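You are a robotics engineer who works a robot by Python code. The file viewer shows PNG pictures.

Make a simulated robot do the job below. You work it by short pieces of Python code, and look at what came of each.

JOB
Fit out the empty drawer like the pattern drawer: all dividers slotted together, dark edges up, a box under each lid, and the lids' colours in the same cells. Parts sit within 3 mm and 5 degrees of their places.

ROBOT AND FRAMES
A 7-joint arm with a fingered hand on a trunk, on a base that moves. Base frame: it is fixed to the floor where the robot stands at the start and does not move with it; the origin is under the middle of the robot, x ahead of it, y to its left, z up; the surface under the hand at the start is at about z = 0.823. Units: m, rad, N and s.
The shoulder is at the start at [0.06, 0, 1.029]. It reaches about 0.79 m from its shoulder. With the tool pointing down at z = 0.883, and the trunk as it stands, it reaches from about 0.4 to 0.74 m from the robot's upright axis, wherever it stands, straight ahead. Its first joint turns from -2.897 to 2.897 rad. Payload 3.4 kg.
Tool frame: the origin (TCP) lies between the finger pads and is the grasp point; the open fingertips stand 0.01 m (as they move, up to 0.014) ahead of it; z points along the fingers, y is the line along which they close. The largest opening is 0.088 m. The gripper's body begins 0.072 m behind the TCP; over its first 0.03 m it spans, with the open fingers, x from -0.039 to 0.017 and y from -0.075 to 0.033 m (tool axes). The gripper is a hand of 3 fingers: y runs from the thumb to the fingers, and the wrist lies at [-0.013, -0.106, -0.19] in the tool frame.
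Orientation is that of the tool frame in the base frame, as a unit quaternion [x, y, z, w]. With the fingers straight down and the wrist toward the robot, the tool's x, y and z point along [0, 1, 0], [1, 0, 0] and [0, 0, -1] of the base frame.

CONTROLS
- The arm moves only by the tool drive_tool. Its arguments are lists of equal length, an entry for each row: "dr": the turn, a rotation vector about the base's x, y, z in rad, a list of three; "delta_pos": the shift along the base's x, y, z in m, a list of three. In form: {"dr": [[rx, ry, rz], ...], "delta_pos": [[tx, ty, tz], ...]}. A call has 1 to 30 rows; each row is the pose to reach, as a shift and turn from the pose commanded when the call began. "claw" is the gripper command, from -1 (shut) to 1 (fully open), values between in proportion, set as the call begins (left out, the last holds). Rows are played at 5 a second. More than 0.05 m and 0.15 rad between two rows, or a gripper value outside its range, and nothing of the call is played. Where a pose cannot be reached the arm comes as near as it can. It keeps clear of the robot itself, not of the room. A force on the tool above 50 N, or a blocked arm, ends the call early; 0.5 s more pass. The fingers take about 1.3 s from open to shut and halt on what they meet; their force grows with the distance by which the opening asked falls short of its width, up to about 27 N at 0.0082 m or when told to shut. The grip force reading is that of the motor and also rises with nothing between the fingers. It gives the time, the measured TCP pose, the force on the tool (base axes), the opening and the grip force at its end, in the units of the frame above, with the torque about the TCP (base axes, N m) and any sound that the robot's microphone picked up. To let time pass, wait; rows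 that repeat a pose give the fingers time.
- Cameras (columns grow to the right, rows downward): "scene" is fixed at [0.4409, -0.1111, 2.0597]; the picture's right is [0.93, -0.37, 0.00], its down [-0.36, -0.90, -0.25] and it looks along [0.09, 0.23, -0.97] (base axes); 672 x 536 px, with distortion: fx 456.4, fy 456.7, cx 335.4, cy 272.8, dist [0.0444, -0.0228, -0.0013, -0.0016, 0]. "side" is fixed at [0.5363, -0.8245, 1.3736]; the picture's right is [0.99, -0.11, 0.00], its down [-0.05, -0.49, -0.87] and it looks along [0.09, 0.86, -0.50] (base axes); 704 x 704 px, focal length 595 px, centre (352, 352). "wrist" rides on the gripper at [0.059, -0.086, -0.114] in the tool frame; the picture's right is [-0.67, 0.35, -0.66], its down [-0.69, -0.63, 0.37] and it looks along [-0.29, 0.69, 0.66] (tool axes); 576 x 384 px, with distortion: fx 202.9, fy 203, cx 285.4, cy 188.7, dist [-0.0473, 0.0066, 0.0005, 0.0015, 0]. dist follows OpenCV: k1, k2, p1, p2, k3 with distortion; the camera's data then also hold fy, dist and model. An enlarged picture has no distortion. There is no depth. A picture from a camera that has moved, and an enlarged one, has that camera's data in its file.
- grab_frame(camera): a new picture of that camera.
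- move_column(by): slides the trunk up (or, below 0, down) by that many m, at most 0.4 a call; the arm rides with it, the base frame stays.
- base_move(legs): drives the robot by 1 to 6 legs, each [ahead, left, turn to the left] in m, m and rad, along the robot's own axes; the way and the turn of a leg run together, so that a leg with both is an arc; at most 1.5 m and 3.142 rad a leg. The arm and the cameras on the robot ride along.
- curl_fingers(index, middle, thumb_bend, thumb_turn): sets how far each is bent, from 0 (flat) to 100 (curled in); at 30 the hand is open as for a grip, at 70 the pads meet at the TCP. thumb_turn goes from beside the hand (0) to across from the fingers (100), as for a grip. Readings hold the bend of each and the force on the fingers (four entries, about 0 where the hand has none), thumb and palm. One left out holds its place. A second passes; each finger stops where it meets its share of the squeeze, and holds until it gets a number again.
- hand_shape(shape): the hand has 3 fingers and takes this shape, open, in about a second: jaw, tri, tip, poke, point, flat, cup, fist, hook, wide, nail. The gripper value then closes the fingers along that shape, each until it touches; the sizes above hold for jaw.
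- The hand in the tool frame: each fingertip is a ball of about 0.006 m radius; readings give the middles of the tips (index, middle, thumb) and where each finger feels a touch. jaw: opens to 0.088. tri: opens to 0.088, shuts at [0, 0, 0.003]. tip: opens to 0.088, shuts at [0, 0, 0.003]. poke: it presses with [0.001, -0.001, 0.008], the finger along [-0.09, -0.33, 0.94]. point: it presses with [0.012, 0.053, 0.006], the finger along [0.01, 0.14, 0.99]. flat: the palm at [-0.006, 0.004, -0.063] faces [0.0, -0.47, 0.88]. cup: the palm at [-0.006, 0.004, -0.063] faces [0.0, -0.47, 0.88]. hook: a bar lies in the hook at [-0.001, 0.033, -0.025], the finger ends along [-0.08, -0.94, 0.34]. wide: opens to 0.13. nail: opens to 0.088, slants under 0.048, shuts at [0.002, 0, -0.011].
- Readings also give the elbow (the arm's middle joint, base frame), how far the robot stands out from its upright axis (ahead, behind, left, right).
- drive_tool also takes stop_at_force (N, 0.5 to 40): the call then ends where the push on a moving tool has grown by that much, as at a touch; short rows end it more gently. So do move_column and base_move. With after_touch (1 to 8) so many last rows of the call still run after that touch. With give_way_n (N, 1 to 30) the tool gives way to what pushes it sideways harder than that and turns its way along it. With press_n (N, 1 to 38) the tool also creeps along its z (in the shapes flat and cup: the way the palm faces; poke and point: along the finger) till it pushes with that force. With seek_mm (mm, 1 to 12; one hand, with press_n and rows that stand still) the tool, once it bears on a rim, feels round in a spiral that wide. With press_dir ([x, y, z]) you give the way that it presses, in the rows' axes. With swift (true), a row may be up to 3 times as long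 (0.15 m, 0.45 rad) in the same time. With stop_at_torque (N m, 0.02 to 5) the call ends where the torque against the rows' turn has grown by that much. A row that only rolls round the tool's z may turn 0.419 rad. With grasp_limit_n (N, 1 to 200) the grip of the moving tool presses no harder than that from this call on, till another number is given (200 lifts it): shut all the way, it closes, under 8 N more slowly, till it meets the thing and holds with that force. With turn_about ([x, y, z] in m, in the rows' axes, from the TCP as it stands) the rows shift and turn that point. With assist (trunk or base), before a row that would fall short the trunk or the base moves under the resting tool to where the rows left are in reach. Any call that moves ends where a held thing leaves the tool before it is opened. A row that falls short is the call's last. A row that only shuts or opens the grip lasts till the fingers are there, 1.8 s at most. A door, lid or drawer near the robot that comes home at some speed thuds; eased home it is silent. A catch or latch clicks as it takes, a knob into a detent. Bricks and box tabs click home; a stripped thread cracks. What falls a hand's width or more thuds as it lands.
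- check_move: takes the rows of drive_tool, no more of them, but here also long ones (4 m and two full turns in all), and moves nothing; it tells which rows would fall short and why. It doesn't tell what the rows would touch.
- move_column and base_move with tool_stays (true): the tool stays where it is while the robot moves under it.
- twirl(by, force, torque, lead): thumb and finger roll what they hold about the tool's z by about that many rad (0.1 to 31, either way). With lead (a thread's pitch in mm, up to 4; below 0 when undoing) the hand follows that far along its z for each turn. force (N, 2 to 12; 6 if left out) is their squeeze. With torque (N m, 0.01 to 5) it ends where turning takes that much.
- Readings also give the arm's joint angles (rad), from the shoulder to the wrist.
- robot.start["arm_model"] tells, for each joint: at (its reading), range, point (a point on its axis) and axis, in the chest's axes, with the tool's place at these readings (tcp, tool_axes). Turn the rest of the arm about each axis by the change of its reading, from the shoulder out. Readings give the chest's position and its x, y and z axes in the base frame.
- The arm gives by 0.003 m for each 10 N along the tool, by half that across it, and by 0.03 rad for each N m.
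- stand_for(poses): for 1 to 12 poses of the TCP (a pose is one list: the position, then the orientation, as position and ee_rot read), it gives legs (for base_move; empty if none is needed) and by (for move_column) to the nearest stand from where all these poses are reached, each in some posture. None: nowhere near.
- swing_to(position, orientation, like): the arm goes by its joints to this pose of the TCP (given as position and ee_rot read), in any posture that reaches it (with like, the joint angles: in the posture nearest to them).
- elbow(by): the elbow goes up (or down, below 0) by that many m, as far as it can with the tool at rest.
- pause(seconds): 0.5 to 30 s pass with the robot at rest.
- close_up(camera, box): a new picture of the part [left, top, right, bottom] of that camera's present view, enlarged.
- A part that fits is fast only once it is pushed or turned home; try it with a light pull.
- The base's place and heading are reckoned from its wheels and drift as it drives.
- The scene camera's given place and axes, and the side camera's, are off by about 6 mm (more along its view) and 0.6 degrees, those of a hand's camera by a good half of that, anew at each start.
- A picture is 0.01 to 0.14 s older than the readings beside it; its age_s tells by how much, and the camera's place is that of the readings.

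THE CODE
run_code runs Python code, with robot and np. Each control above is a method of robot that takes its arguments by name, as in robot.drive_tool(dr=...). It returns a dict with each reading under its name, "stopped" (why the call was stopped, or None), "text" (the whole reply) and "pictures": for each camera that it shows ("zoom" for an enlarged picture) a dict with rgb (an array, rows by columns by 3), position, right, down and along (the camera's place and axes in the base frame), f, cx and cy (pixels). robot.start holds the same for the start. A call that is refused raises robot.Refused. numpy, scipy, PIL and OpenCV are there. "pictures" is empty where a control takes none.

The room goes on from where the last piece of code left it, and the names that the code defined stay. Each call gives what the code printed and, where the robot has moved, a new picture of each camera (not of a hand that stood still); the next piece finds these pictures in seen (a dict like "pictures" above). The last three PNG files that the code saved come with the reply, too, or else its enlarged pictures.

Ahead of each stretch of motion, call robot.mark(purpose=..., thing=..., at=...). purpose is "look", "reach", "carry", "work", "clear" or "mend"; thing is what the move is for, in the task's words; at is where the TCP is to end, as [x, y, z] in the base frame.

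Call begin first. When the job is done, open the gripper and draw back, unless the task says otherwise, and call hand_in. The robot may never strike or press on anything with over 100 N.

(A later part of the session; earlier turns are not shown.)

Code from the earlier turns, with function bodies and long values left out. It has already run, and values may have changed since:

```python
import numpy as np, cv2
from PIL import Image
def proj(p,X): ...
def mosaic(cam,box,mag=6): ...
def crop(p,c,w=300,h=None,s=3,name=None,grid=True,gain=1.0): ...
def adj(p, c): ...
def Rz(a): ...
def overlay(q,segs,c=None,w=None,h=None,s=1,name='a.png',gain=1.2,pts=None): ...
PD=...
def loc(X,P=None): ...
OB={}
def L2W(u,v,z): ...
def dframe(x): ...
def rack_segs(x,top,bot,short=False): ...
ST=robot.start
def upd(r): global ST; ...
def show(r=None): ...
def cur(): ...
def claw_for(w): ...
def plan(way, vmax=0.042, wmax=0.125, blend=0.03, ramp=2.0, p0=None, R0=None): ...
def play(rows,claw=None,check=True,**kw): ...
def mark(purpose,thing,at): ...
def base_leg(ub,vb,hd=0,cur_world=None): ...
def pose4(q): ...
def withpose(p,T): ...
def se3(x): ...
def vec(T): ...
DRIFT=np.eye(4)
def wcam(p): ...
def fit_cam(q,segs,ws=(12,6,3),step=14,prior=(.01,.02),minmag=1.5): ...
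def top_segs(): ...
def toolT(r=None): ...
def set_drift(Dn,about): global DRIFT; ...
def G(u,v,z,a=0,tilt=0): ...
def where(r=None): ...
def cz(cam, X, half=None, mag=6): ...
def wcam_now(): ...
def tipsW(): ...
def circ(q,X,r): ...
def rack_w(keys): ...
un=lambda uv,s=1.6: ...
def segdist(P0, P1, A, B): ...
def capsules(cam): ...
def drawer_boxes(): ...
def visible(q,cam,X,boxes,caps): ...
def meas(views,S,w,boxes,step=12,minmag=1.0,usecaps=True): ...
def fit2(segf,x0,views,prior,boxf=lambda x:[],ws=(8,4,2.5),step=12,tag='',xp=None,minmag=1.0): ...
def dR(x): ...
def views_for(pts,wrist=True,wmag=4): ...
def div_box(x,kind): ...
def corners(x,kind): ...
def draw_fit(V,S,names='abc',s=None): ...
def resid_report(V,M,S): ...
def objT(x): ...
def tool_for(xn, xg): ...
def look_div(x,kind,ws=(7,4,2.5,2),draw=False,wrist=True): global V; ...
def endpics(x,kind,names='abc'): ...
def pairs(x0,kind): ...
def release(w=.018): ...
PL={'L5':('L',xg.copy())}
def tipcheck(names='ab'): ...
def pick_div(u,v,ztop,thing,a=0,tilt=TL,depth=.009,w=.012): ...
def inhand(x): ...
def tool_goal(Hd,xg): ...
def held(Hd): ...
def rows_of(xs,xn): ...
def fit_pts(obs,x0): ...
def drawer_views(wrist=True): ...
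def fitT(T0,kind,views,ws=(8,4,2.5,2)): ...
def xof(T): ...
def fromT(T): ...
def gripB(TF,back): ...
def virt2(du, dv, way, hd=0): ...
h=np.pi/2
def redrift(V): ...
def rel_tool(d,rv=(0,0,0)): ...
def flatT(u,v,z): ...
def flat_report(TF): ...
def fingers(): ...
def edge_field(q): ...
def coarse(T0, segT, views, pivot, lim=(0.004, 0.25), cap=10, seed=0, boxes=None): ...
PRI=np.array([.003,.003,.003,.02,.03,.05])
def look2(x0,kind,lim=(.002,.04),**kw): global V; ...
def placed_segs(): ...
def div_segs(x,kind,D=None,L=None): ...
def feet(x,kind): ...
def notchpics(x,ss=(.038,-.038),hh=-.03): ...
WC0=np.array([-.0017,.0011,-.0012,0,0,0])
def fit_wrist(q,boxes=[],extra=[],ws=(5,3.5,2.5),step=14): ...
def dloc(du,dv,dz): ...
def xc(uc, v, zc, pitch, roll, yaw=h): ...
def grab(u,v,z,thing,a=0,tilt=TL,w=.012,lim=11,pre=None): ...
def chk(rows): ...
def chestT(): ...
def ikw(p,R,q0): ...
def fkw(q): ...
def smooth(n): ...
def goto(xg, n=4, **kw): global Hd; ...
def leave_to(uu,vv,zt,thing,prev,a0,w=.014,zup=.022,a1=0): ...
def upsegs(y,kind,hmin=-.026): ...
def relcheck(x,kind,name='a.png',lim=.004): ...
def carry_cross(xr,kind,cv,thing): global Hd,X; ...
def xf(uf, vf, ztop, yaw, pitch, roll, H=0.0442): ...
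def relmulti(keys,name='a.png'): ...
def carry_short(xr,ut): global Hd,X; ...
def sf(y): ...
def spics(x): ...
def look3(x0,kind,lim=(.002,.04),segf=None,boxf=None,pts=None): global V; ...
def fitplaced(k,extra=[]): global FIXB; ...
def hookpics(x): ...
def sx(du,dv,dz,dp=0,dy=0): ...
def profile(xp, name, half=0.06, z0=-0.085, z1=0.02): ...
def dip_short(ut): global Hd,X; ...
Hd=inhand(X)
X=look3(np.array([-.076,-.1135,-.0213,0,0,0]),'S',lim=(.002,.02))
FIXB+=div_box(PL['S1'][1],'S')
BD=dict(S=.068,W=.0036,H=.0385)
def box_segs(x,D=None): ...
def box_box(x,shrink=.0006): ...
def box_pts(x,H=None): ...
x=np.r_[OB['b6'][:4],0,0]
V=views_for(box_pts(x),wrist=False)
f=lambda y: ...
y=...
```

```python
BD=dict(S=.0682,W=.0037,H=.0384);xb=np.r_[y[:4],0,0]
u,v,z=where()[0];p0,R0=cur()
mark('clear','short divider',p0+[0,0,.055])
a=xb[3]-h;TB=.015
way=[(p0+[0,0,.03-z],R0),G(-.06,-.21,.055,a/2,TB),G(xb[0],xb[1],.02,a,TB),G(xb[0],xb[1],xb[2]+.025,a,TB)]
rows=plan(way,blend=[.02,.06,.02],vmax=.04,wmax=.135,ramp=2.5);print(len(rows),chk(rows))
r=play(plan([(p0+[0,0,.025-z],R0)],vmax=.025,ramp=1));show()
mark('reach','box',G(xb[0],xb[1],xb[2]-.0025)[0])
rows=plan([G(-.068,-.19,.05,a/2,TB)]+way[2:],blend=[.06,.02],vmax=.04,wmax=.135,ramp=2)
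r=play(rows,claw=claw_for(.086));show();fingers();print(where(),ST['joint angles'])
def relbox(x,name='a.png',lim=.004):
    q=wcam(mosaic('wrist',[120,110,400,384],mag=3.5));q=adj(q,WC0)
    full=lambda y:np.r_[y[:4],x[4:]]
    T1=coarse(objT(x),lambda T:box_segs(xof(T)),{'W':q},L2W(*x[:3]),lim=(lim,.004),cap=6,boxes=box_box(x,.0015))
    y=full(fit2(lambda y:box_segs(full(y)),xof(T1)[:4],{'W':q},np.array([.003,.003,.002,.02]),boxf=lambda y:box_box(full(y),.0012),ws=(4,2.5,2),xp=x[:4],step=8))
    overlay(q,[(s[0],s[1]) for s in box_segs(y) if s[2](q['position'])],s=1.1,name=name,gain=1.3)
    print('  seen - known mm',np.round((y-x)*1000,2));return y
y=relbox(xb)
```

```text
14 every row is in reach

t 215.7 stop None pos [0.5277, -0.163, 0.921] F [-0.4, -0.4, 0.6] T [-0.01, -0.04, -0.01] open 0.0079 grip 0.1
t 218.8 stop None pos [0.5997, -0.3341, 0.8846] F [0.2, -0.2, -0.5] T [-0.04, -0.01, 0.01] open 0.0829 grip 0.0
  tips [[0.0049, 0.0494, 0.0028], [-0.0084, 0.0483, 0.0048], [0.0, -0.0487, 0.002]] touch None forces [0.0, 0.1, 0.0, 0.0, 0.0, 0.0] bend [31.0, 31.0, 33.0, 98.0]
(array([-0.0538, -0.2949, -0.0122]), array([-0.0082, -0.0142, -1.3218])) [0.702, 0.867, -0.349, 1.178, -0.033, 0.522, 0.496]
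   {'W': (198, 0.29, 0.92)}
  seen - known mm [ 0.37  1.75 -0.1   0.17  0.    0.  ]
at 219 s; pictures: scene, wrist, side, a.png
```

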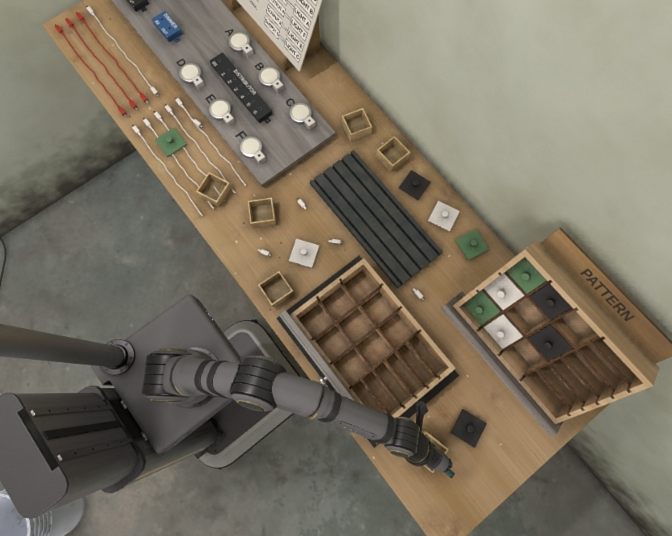

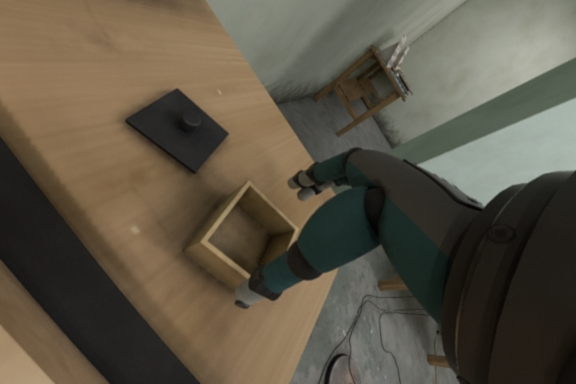

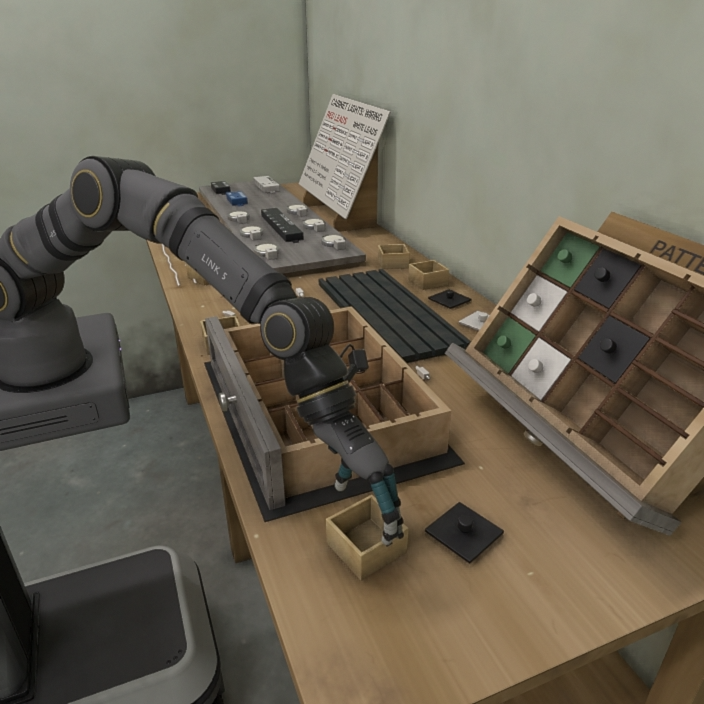

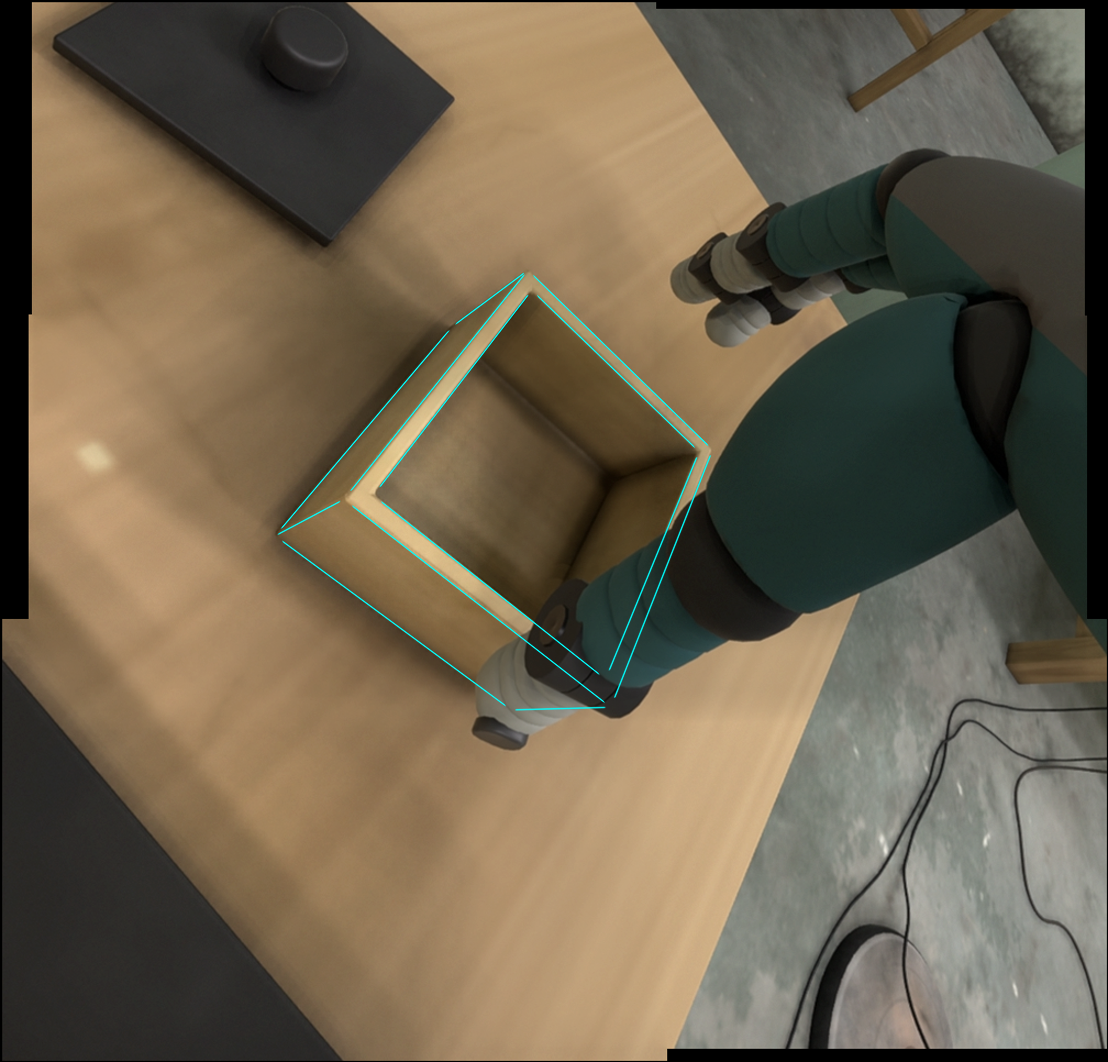

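```python
grab(y[0]+.0008,y[1],y[2]-.0022,'box',a=y[3]-h,tilt=TB,w=None,lim=9)
y2=relbox(y)
q=cz('side',(DRIFT@toolT())[:3,3],half=50);Image.fromarray(np.clip(cv2.resize(q['rgb'],None,fx=1.7,fy=1.7)*1.3,0,255).astype(np.uint8)).save('b.png')
```

```text
t 220.3 stop None pos [0.6011, -0.3324, 0.8575] F [0.2, -0.4, 0.3] T [-0.01, 0.03, -0.04] open 0.0829 grip 0.1
(array([-0.0519, -0.2936, -0.0393]), array([-0.0112, -0.0138, -1.3281]))
t 221.9 stop None pos [0.601, -0.3326, 0.8573] F [0.0, 0.7, 0.5] T [-0.02, 0.01, -0.01] open 0.0665 grip 9.2
  tips [[0.0048, 0.04, 0.0046], [-0.0094, 0.0402, 0.003], [0.0001, -0.0376, 0.0033]] touch [[0.0042, 0.0355, 0.0025], [-0.0093, 0.0361, 0.0032], [-0.0001, -0.0318, 0.0024]] forces [5.2, 2.7, 0.1, 0.0, 7.9, 0.0] bend [39.0, 39.0, 41.0, 99.0]
   {'W': (128, 0.37, 0.86)}
  seen - known mm [-0.75 -0.44 -0.15  5.07  0.    0.  ]
at 222 s; pictures: scene, wrist, side, a.png, b.png
```

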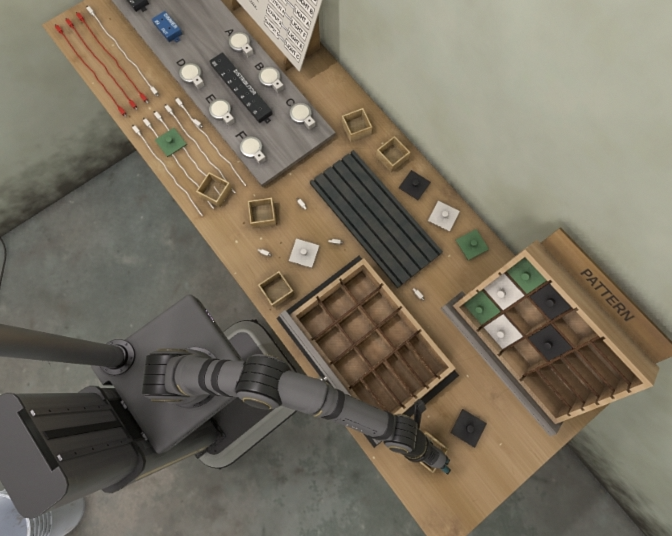

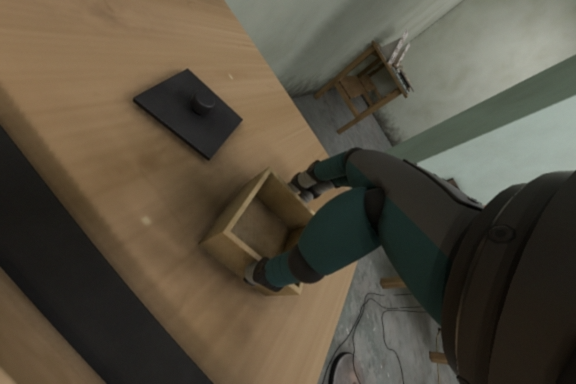

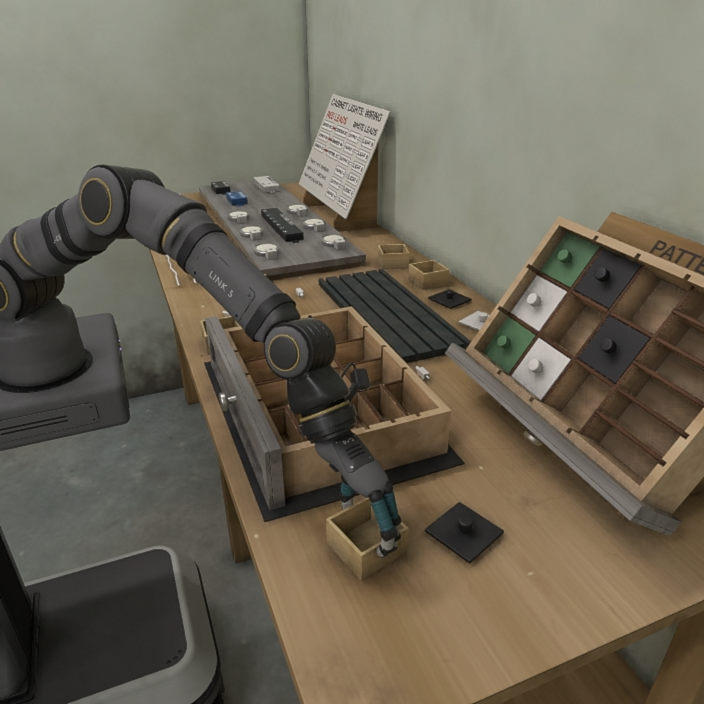

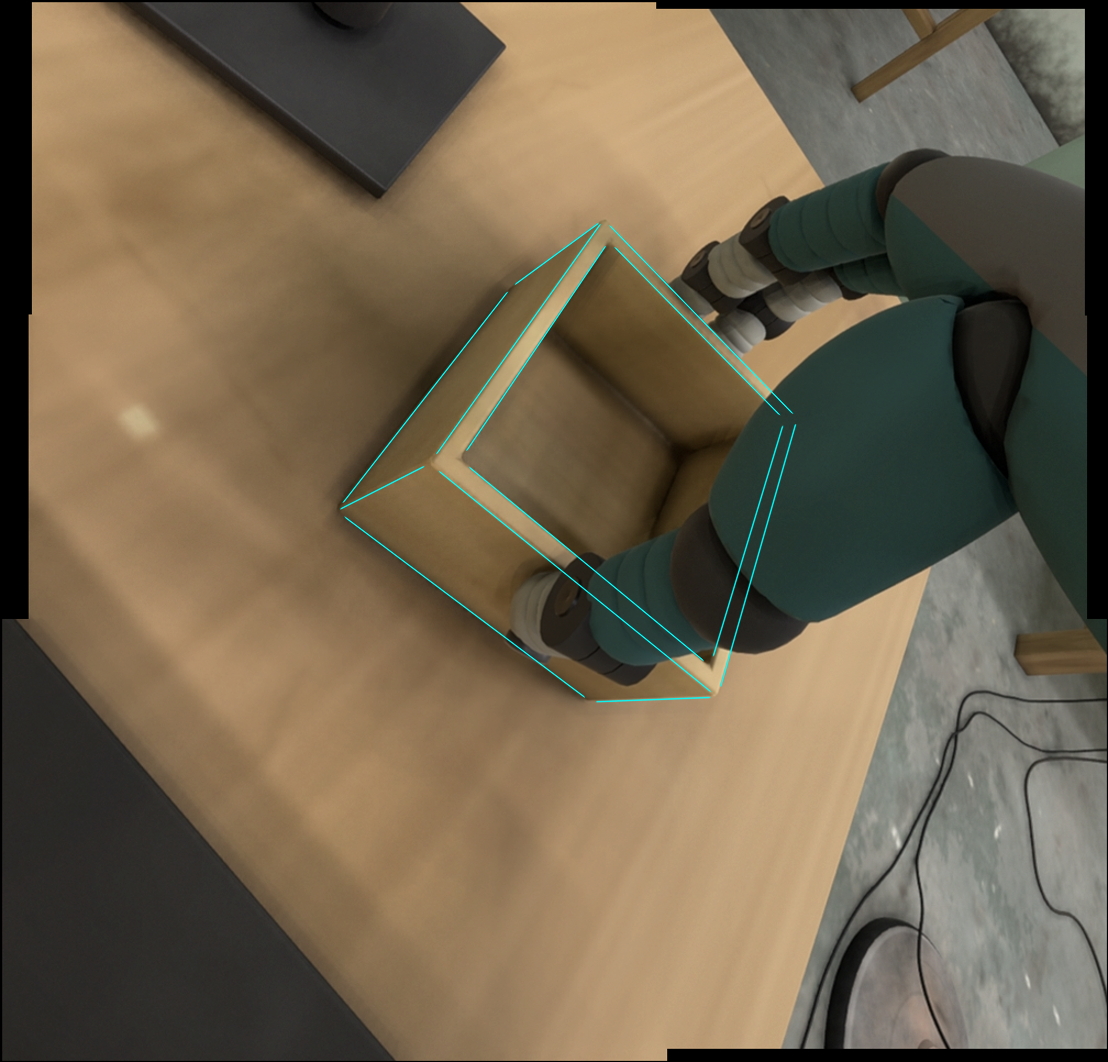

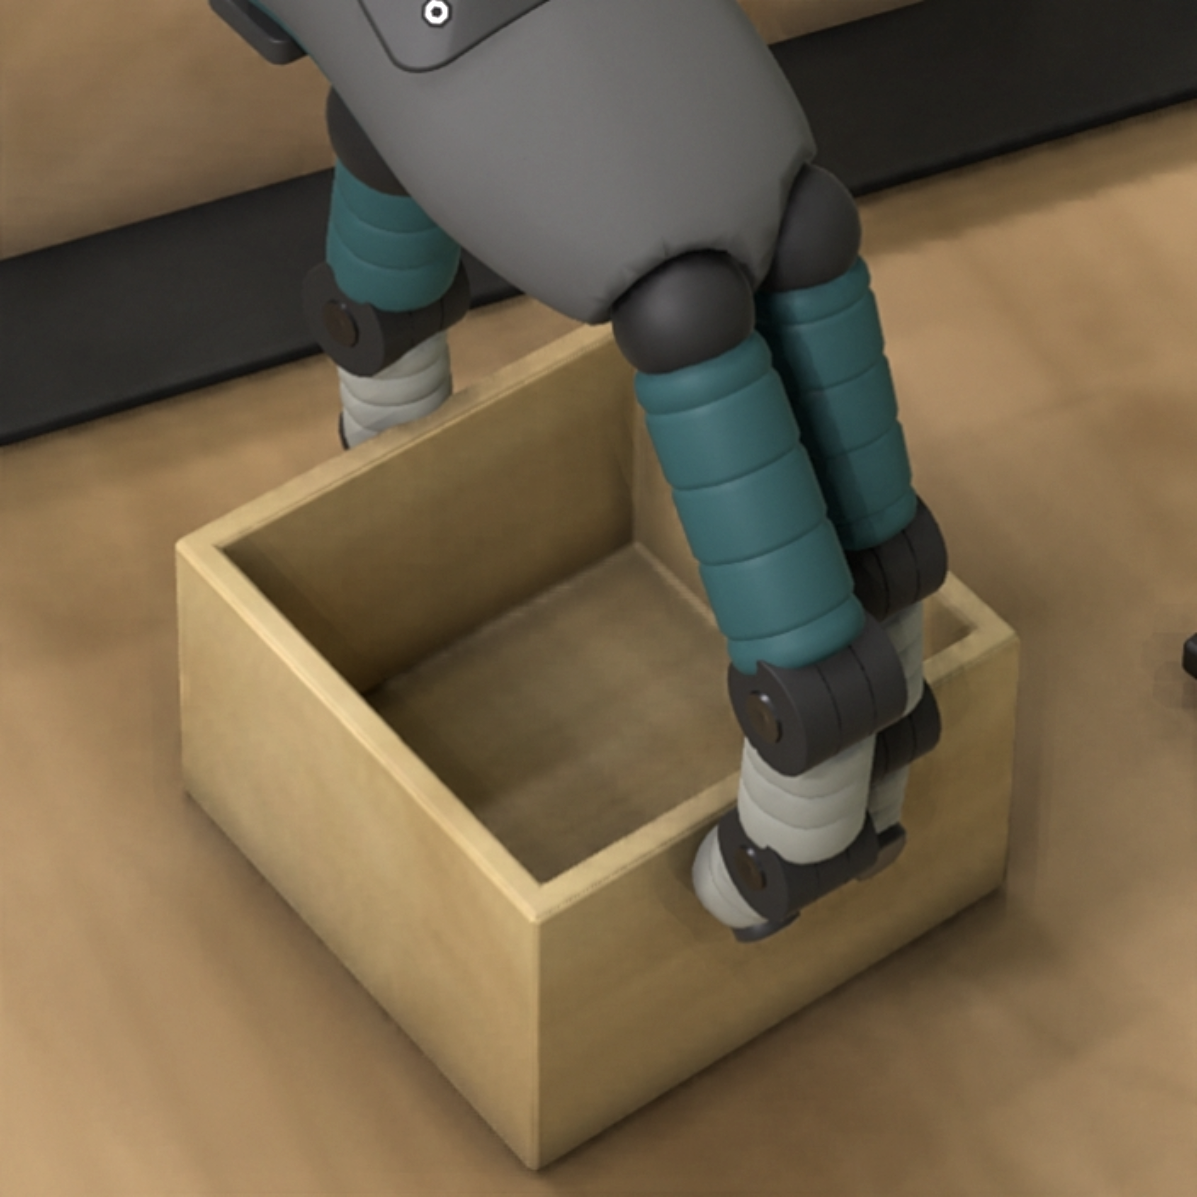

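```python
V=views_for(np.array([L2W(a,b,c) for a in(-.12,.12) for b in(-.18,.18) for c in(0,-.06)]),wrist=False)
for k in PL: 
    x2=fitplaced(k)
q=V['S'];Image.fromarray(np.clip(q['rgb']*1.2,0,255).astype(np.uint8)).save('a.png');print(PD)
```

```text
{'S': (208, 0.12, 0.97), 'D': (22, 0.55, 0.77)}
L5 [ 37.53   0.05 -16.86   5.51  34.9    1.49]
   {'S': (195, 0.08, 1.0)}
L4 [-38.79  -1.97  -9.22  -1.05 -14.04   0.32]
   {'S': (166, 0.06, 1.0), 'D': (29, 0.27, 1.0)}
C3 [   0.18   95.99  -21.06 1570.98    0.84   -6.96]
   {'S': (75, 0.18, 0.96), 'D': (42, 0.25, 1.0)}
C2 [   -0.06   -55.76   -20.98 -1571.43     1.       6.73]
   {'S': (120, 0.08, 0.99), 'D': (35, 0.13, 0.8)}
C1 [    0.67    20.27   -21.02 -1571.13     1.81    10.9 ]
   {'S': (83, 0.04, 1.0)}
S3 [  18.81 -114.44 -173.32    0.97    2.77    3.87]
   {'S': (96, 0.26, 0.7), 'D': (45, 0.11, 0.98)}
S2 [  76.31 -112.76  -21.29    3.42    4.87   10.86]
   {'S': (24, 0.25, 1.0), 'D': (13, 0.12, 1.0)}
S1 [ -76.1  -113.18  -21.64    1.54   13.54   -0.28]
{'x': np.float64(0.5691904816546681), 'y': np.float64(-0.03465577472163276), 'zt': np.float64(0.9003776823124789), 'yaw': np.float64(0.2843495806191611), 'Du': np.float64(0.2218444442632904), 'Dv': np.float64(0.3378610018455612), 't': np.float64(0.011885017202121229), 'hin': np.float64(0.06539021733140707), 'hout': np.float64(0.07589669242733757), 'gw': np.float64(0.006663725205520283), 'gd': np.float64(0.0069090677516629615), 'pu': np.float64(0.07593569633926757), 'c1': np.float64(0.09583648657163797), 'c2': np.float64(0.01989235268778733), 'c3': np.float64(-0.05607004808622569), 'mu0': np.float64(-0.15472860926575463), 'mu1': 0.1337, 'mv0': np.float64(-0.21008237587443318), 'mv1': np.float64(0.20988598712908207)}
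at 222 s; pictures: a.png
```

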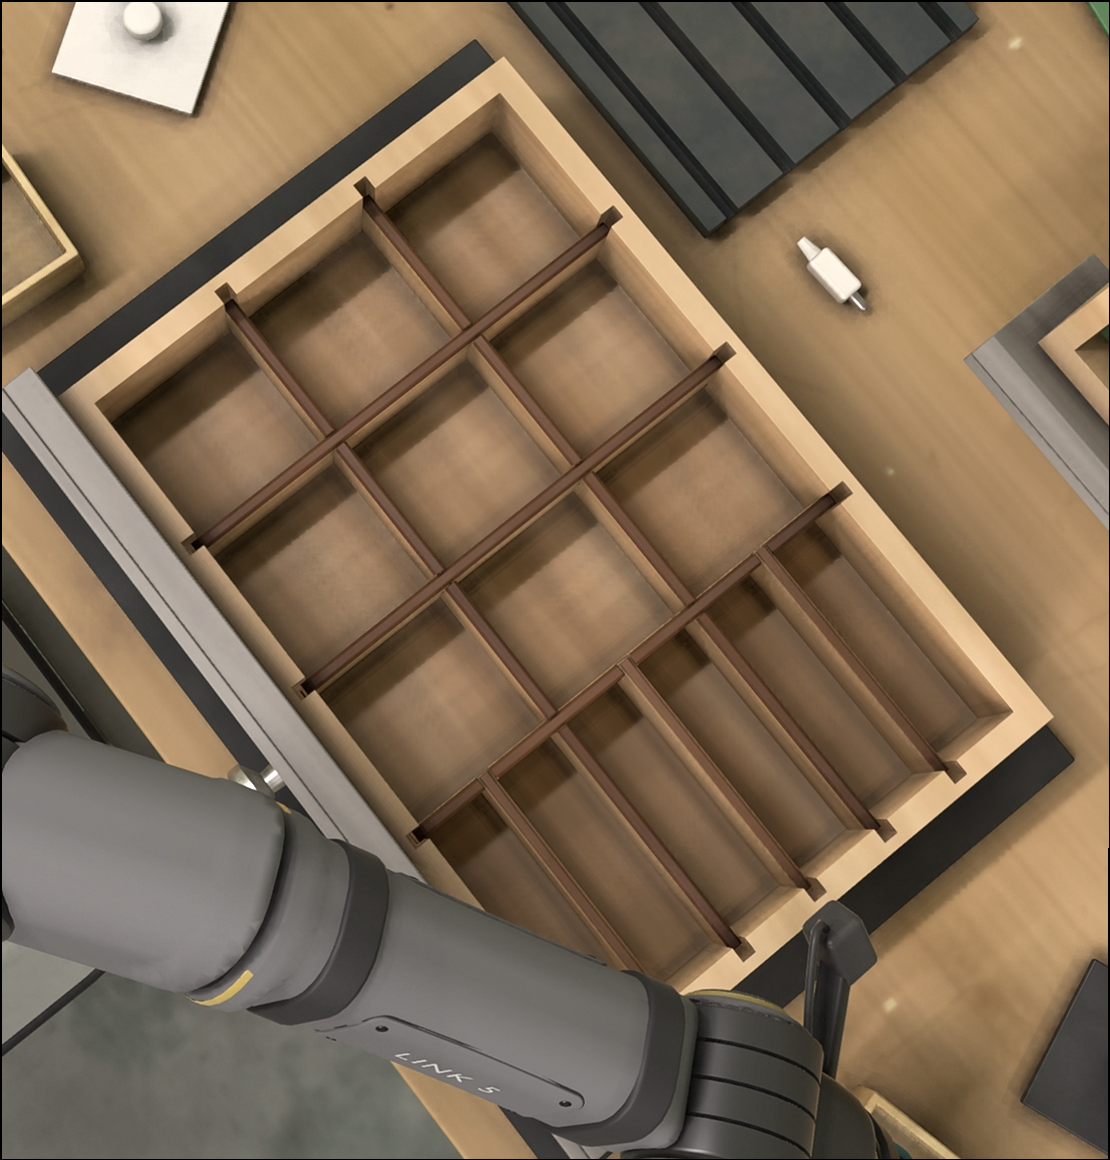

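```python
PL['C1']=('C',np.array([.0003,.0202,-.021,-h,0,0]));PL['C2']=('N',np.array([.0001,-.0558,-.021,-h,0,0]))
_PS=[s[:3] for k,(kind,x) in PL.items() for s in div_segs(x,kind) if s[3] in('band','sil')]
def placed_segs(): return list(_PS)
CELL=dict(c1f=(-.076,.1340),c1m=(0,.1340),c1b=(.076,.1340),c2f=(-.076,.0581),c2b=(.076,.0581),c3m=(0,-.0178))
def lookb(x0,lim=(.003,.05),segf=None,boxf=None,H=None,bx=[0,0,400,384],draw=True):
    global V
    segf=segf or box_segs;boxf=boxf or box_box
    V=views_for(box_pts(x0,H),wrist=False)
    V['W']=fit_wrist(wcam(mosaic('wrist',bx,mag=4)),boxf(x0,-.002),extra=placed_segs())
    T1=coarse(objT(x0),lambda T:segf(xof(T)),V,(DRIFT@toolT())[:3,3],lim=lim,cap=6,boxes=boxf(x0,.0017))
    x=fit2(segf,xof(T1),V,PRI,boxf=lambda y:boxf(y,.0012),ws=(4,2.5,2),step=8)
    C=np.array([loc(p) for p in box_pts(x,H)[1::2]])*1000
    print('  pose',np.round(x*1000,2),'\n  base centre',np.round(C.mean(0),2),'u',np.round([C[:,0].min(),C[:,0].max()],1),'v',np.round([C[:,1].min(),C[:,1].max()],1),'z',np.round([C[:,2].min(),C[:,2].max()],1))
    if draw: multi(V,fit2.S,x)
    return x
def multi(V,S,x,name='a.png'):
    ims=[]
    for k,q in V.items():
        uv=proj(q,box_pts(x));c=(uv.min(0)+uv.max(0))/2;w=int((uv.max(0)-uv.min(0)).max()*1.45);s=620/w
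        im,(x0,y0)=crop(q,c,w=w,h=w,s=s+1e-6,gain=1.35);im=np.ascontiguousarray(im[:620,:620])
        for sg in S:
            if sg[2] is None or sg[2](q['position']):
                a,b=(proj(q,[sg[0],sg[1]])-[x0,y0]+.5)*s-.5
                for t in np.linspace(0,1,9): cv2.circle(im,tuple(np.round(a+(b-a)*t).astype(int)),1,(0,255,255),-1)
        ims.append(im)
    Image.fromarray(np.concatenate(ims,1)).save(name)
def carry_box(xr,cell,yaw,thing='box',ztop=.0215,via=None,off=(0,0)):
    global Hd,X
    Hd=inhand(xr);assert ST['grasp_force']>6
    p0,R0=cur();xg=np.array([CELL[cell][0]+off[0],CELL[cell][1]+off[1],ztop,yaw,0,0]);pg,Rg=tool_goal(Hd,xg)
    mark('carry',thing,pg-[0,0,ztop+.01])
    up=.058-xr[2]
    rows=plan([(p0+[0,0,up],R0)]+(via or [])+[(pg+[0,0,.058-ztop],Rg),(pg,Rg)],blend=.03,vmax=.036,wmax=.12,ramp=3);print(len(rows))
    r=play(rows);show();print(where(),ST['joint angles']);fingers()
carry_box(y2,'c3m',0)
X=lookb(held(Hd),lim=(.004,.1))
```

```text
14
t 225.3 stop None pos [0.5756, -0.0526, 0.9169] F [-0.2, -0.1, -0.7] T [-0.03, -0.02, 0.01] open 0.0669 grip 8.9
(array([ 0.0017, -0.0178,  0.0201]), array([-0.0093, -0.0098, -1.569 ])) [-0.241, 0.508, -0.658, 1.745, -0.449, 0.81, 1.536]
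  tips [[0.006, 0.0395, 0.0048], [-0.009, 0.0405, 0.0029], [-0.0017, -0.0357, 0.0035]] touch [[0.0053, 0.0366, 0.0022], [-0.0095, 0.0354, 0.0034], [-0.0012, -0.0327, 0.0029]] forces [5.2, 3.1, 0.0, 0.1, 8.2, 0.0] bend [39.0, 39.0, 41.0, 100.0]
  wrist n 536 med 0.16 inl 0.95 corr [ 0.1927  0.0271 -0.0562 -0.3509  1.0309 -0.1885]
   {'S': (63, 0.34, 1.0), 'D': (137, 0.42, 0.88), 'W': (150, 0.41, 0.92)}
  pose [ -0.18 -19.88  21.68  21.29  -1.32  20.67] 
  base centre [ -0.97 -19.95 -16.71] u [-35.7  33.7] v [-54.7  14.8] z [-17.5 -16. ]
at 225 s; pictures: scene, wrist, side, a.png
```

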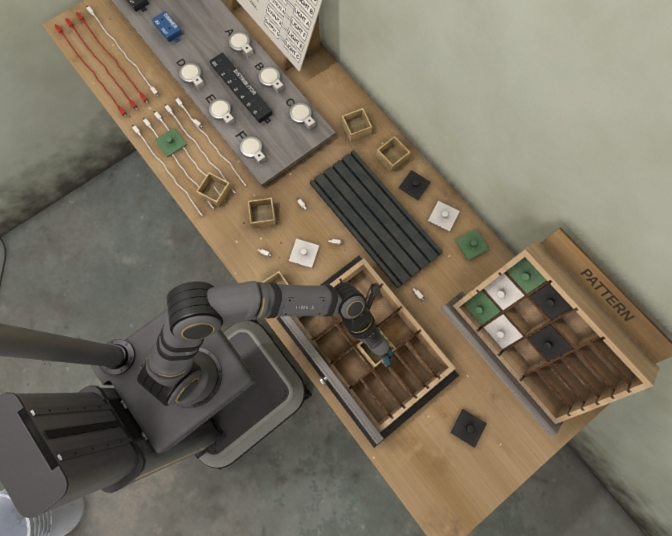

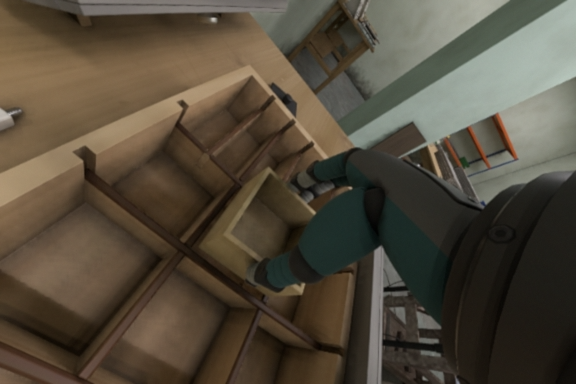

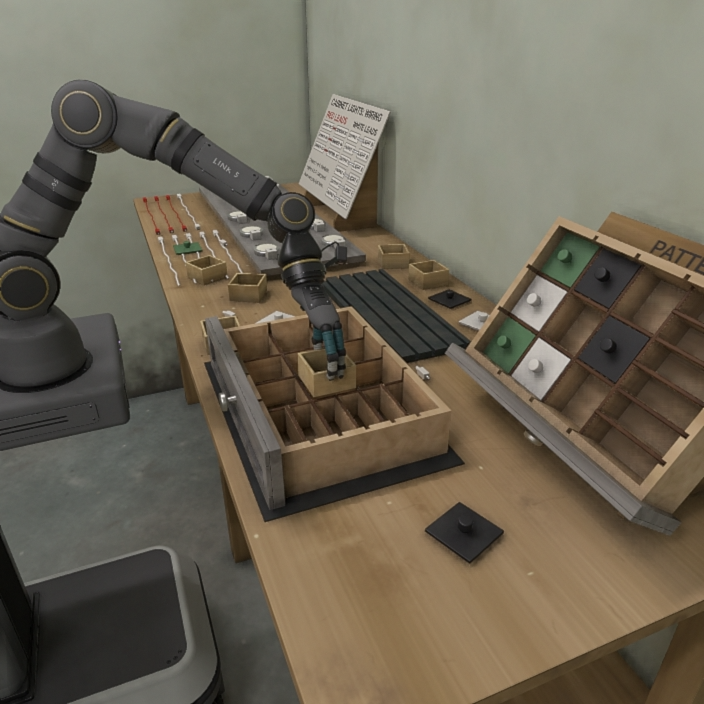

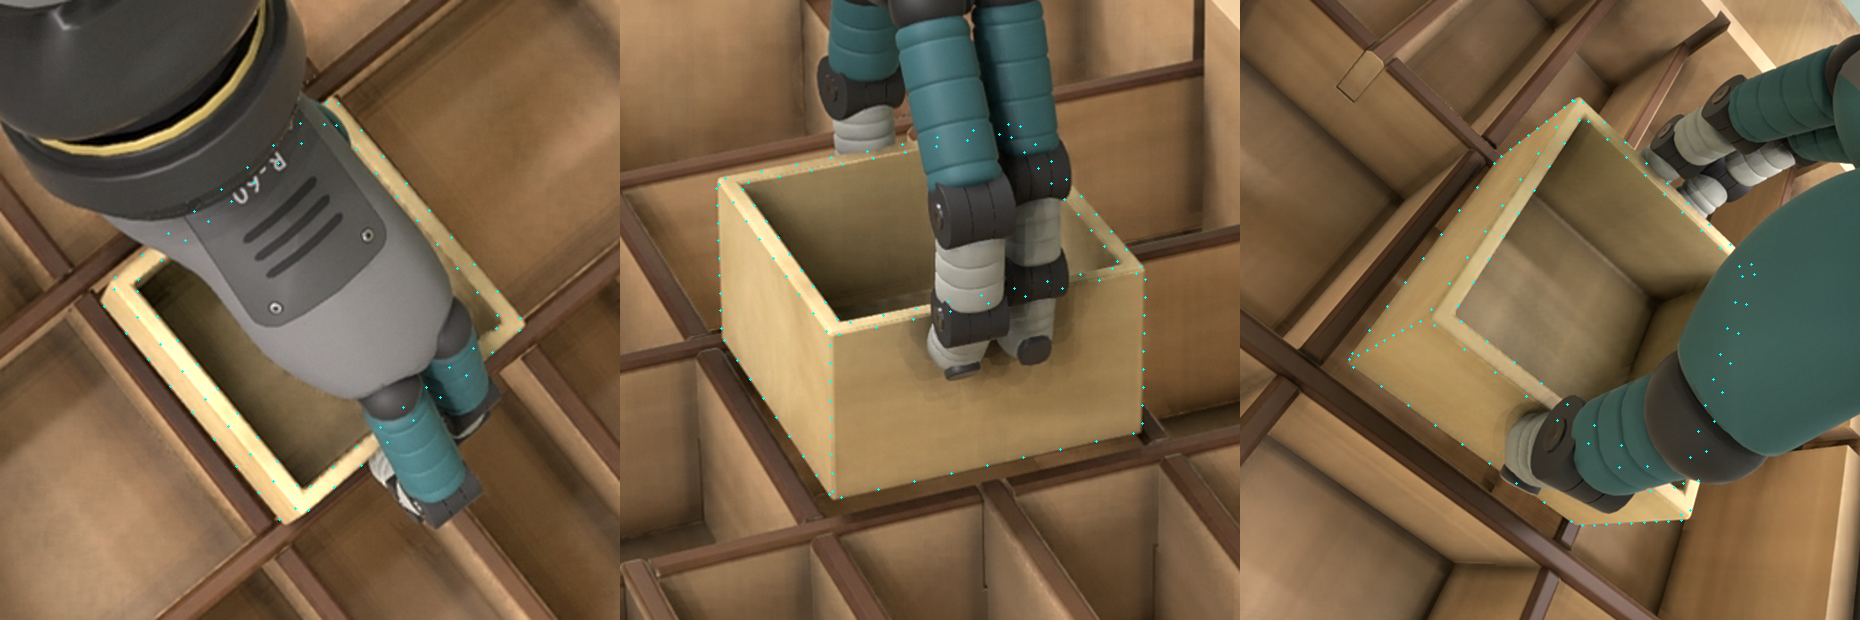

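```python
def enter_box(cell,yaw=0,depth=.005):
    global X,Hd
    Hd=inhand(X);u,v=CELL[cell];z0=-.021+BD['H']
    g=lambda z:np.array([u,v,z,yaw,0,0])
    z1=min(X[2]-.0005,z0+.003)
    xs=[(X+g(z1))/2,g(z1),g(z0+.0008),g(z0-.002),g(z0-depth)]
    r=play(rows_of(np.array(xs),X),stop_at_force=4);show();fingers()
    X=lookb(held(Hd),lim=(.003,.05))
enter_box('c3m')
```

```text
t 227.3 stop stopped in row 5: the force on the tool changed by as much as was asked; the commanded pose now lies on the row's line, as far along as the tool got pos [0.5751, -0.0513, 0.9086] F [-0.1, -0.7, -0.8] T [-0.03, -0.01, 0.01] open 0.0667 grip 9.3
  tips [[0.0048, 0.0395, 0.0036], [-0.009, 0.0405, 0.0029], [0.0003, -0.0367, 0.0033]] touch [[0.0049, 0.0366, 0.002], [-0.009, 0.0363, 0.003], [0.0001, -0.0321, 0.0038]] forces [5.4, 2.8, 0.0, 0.0, 7.7, 0.0] bend [39.0, 39.0, 42.0, 99.0]
  wrist n 519 med 0.17 inl 0.88 corr [ 0.0329 -0.0231 -0.0634 -0.2172  0.0333 -0.0583]
   {'S': (44, 0.55, 1.0), 'D': (94, 0.3, 0.88), 'W': (109, 0.29, 0.87)}
  pose [  0.08 -17.67  15.   -23.25   1.02  -3.97] 
  base centre [  0.24 -17.63 -23.4 ] u [-34.5  35. ] v [-52.4  17.2] z [-23.6 -23.2]
at 227 s; pictures: scene, wrist, side, a.png
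```

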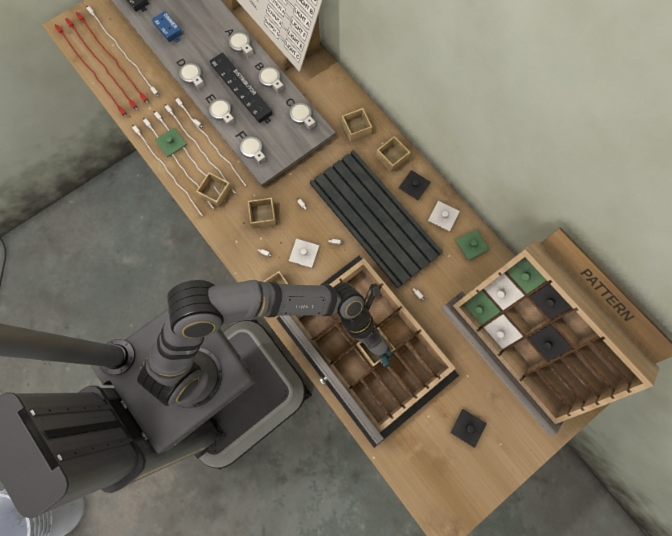

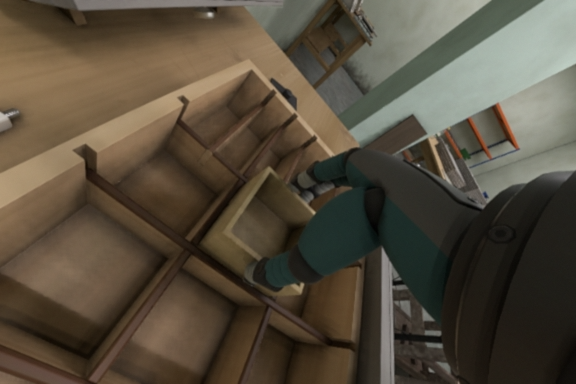

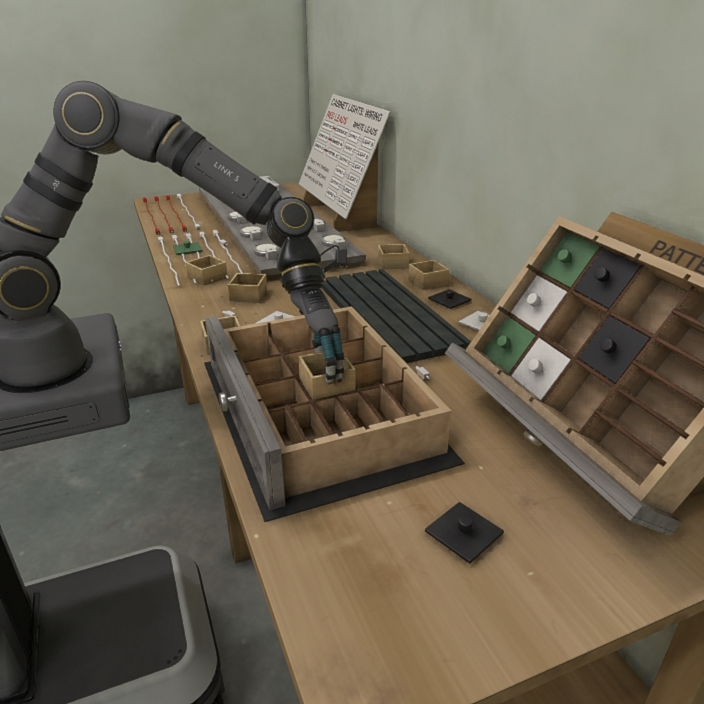

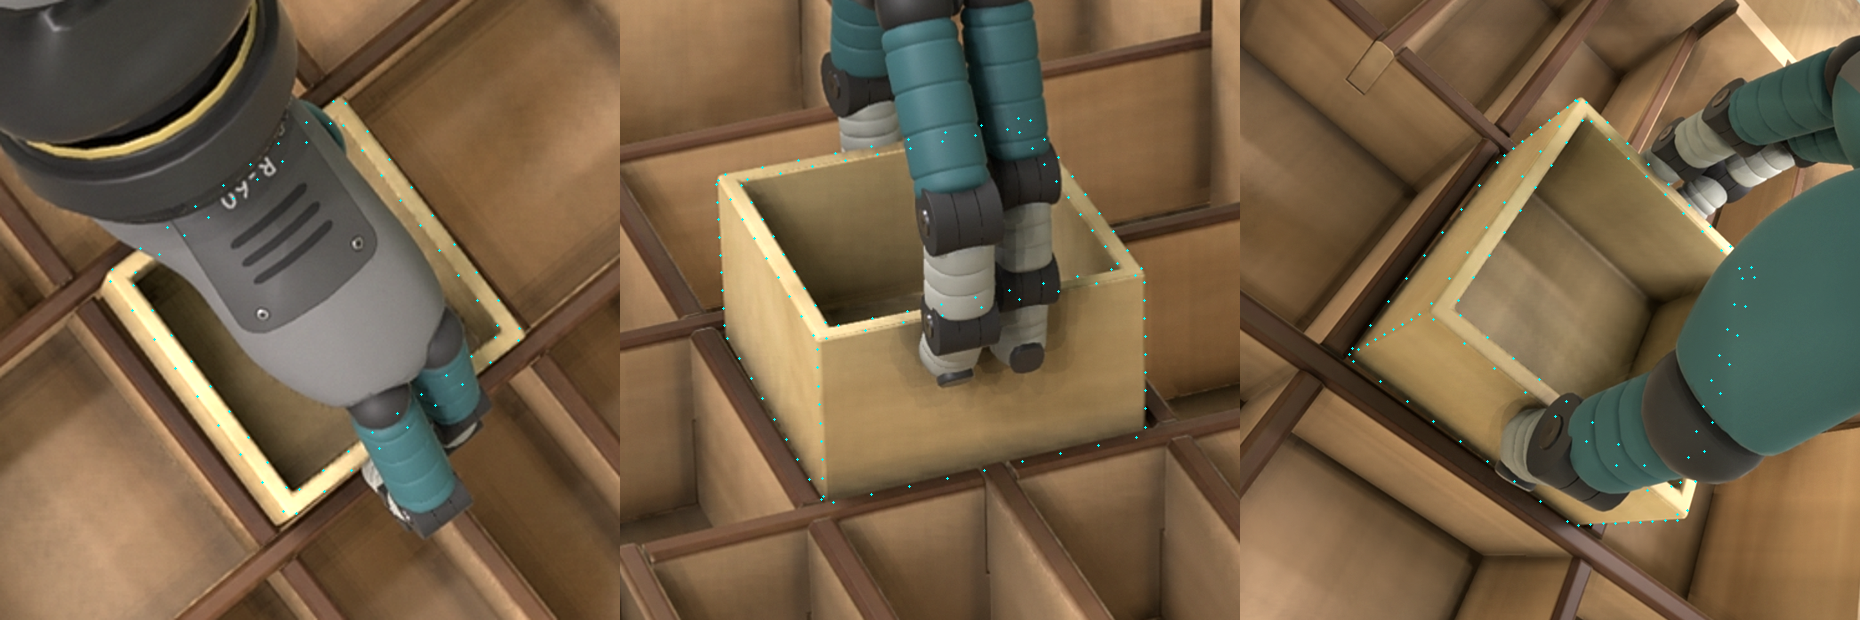

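```python
def sink_box(cell,ztop=-.0065,yaw=0):
    global X,Hd
    Hd=inhand(X);u,v=CELL[cell];yw=X[3]+(yaw-X[3])*.75
    xs=[[u,v,z,yw,X[4]*.5,X[5]*.5] for z in (X[2]-.001,)+tuple(np.linspace(X[2]-.004,ztop,5))]
    r=play(rows_of(np.array(xs),X),stop_at_force=5);show();fingers()
sink_box('c3m')
X=lookb(held(Hd),lim=(.003,.05))
```

```text
t 229.1 stop None pos [0.5745, -0.0515, 0.8876] F [0.2, 0.8, -0.8] T [0.0, 0.02, 0.01] open 0.0666 grip 9.1
  tips [[0.0048, 0.0395, 0.0036], [-0.0088, 0.0399, 0.0029], [-0.0002, -0.0369, 0.0026]] touch [[0.0055, 0.0354, 0.0019], [-0.0096, 0.0354, 0.004], [0.0005, -0.0316, 0.0038]] forces [5.5, 2.6, 0.0, 0.1, 8.0, 0.0] bend [39.0, 39.0, 42.0, 99.0]
  wrist n 519 med 0.15 inl 0.91 corr [ 0.1768  0.012  -0.0609 -0.2611  1.0367 -0.2721]
   {'S': (45, 0.34, 0.98), 'D': (77, 0.33, 0.82), 'W': (86, 0.25, 0.85)}
  pose [  0.17 -18.05  -5.78 -13.42  -1.58   2.2 ] 
  base centre [  0.08 -18.11 -44.18] u [-34.4  34.5] v [-52.6  16.3] z [-44.3 -44. ]
at 229 s; pictures: scene, wrist, side, a.png
```

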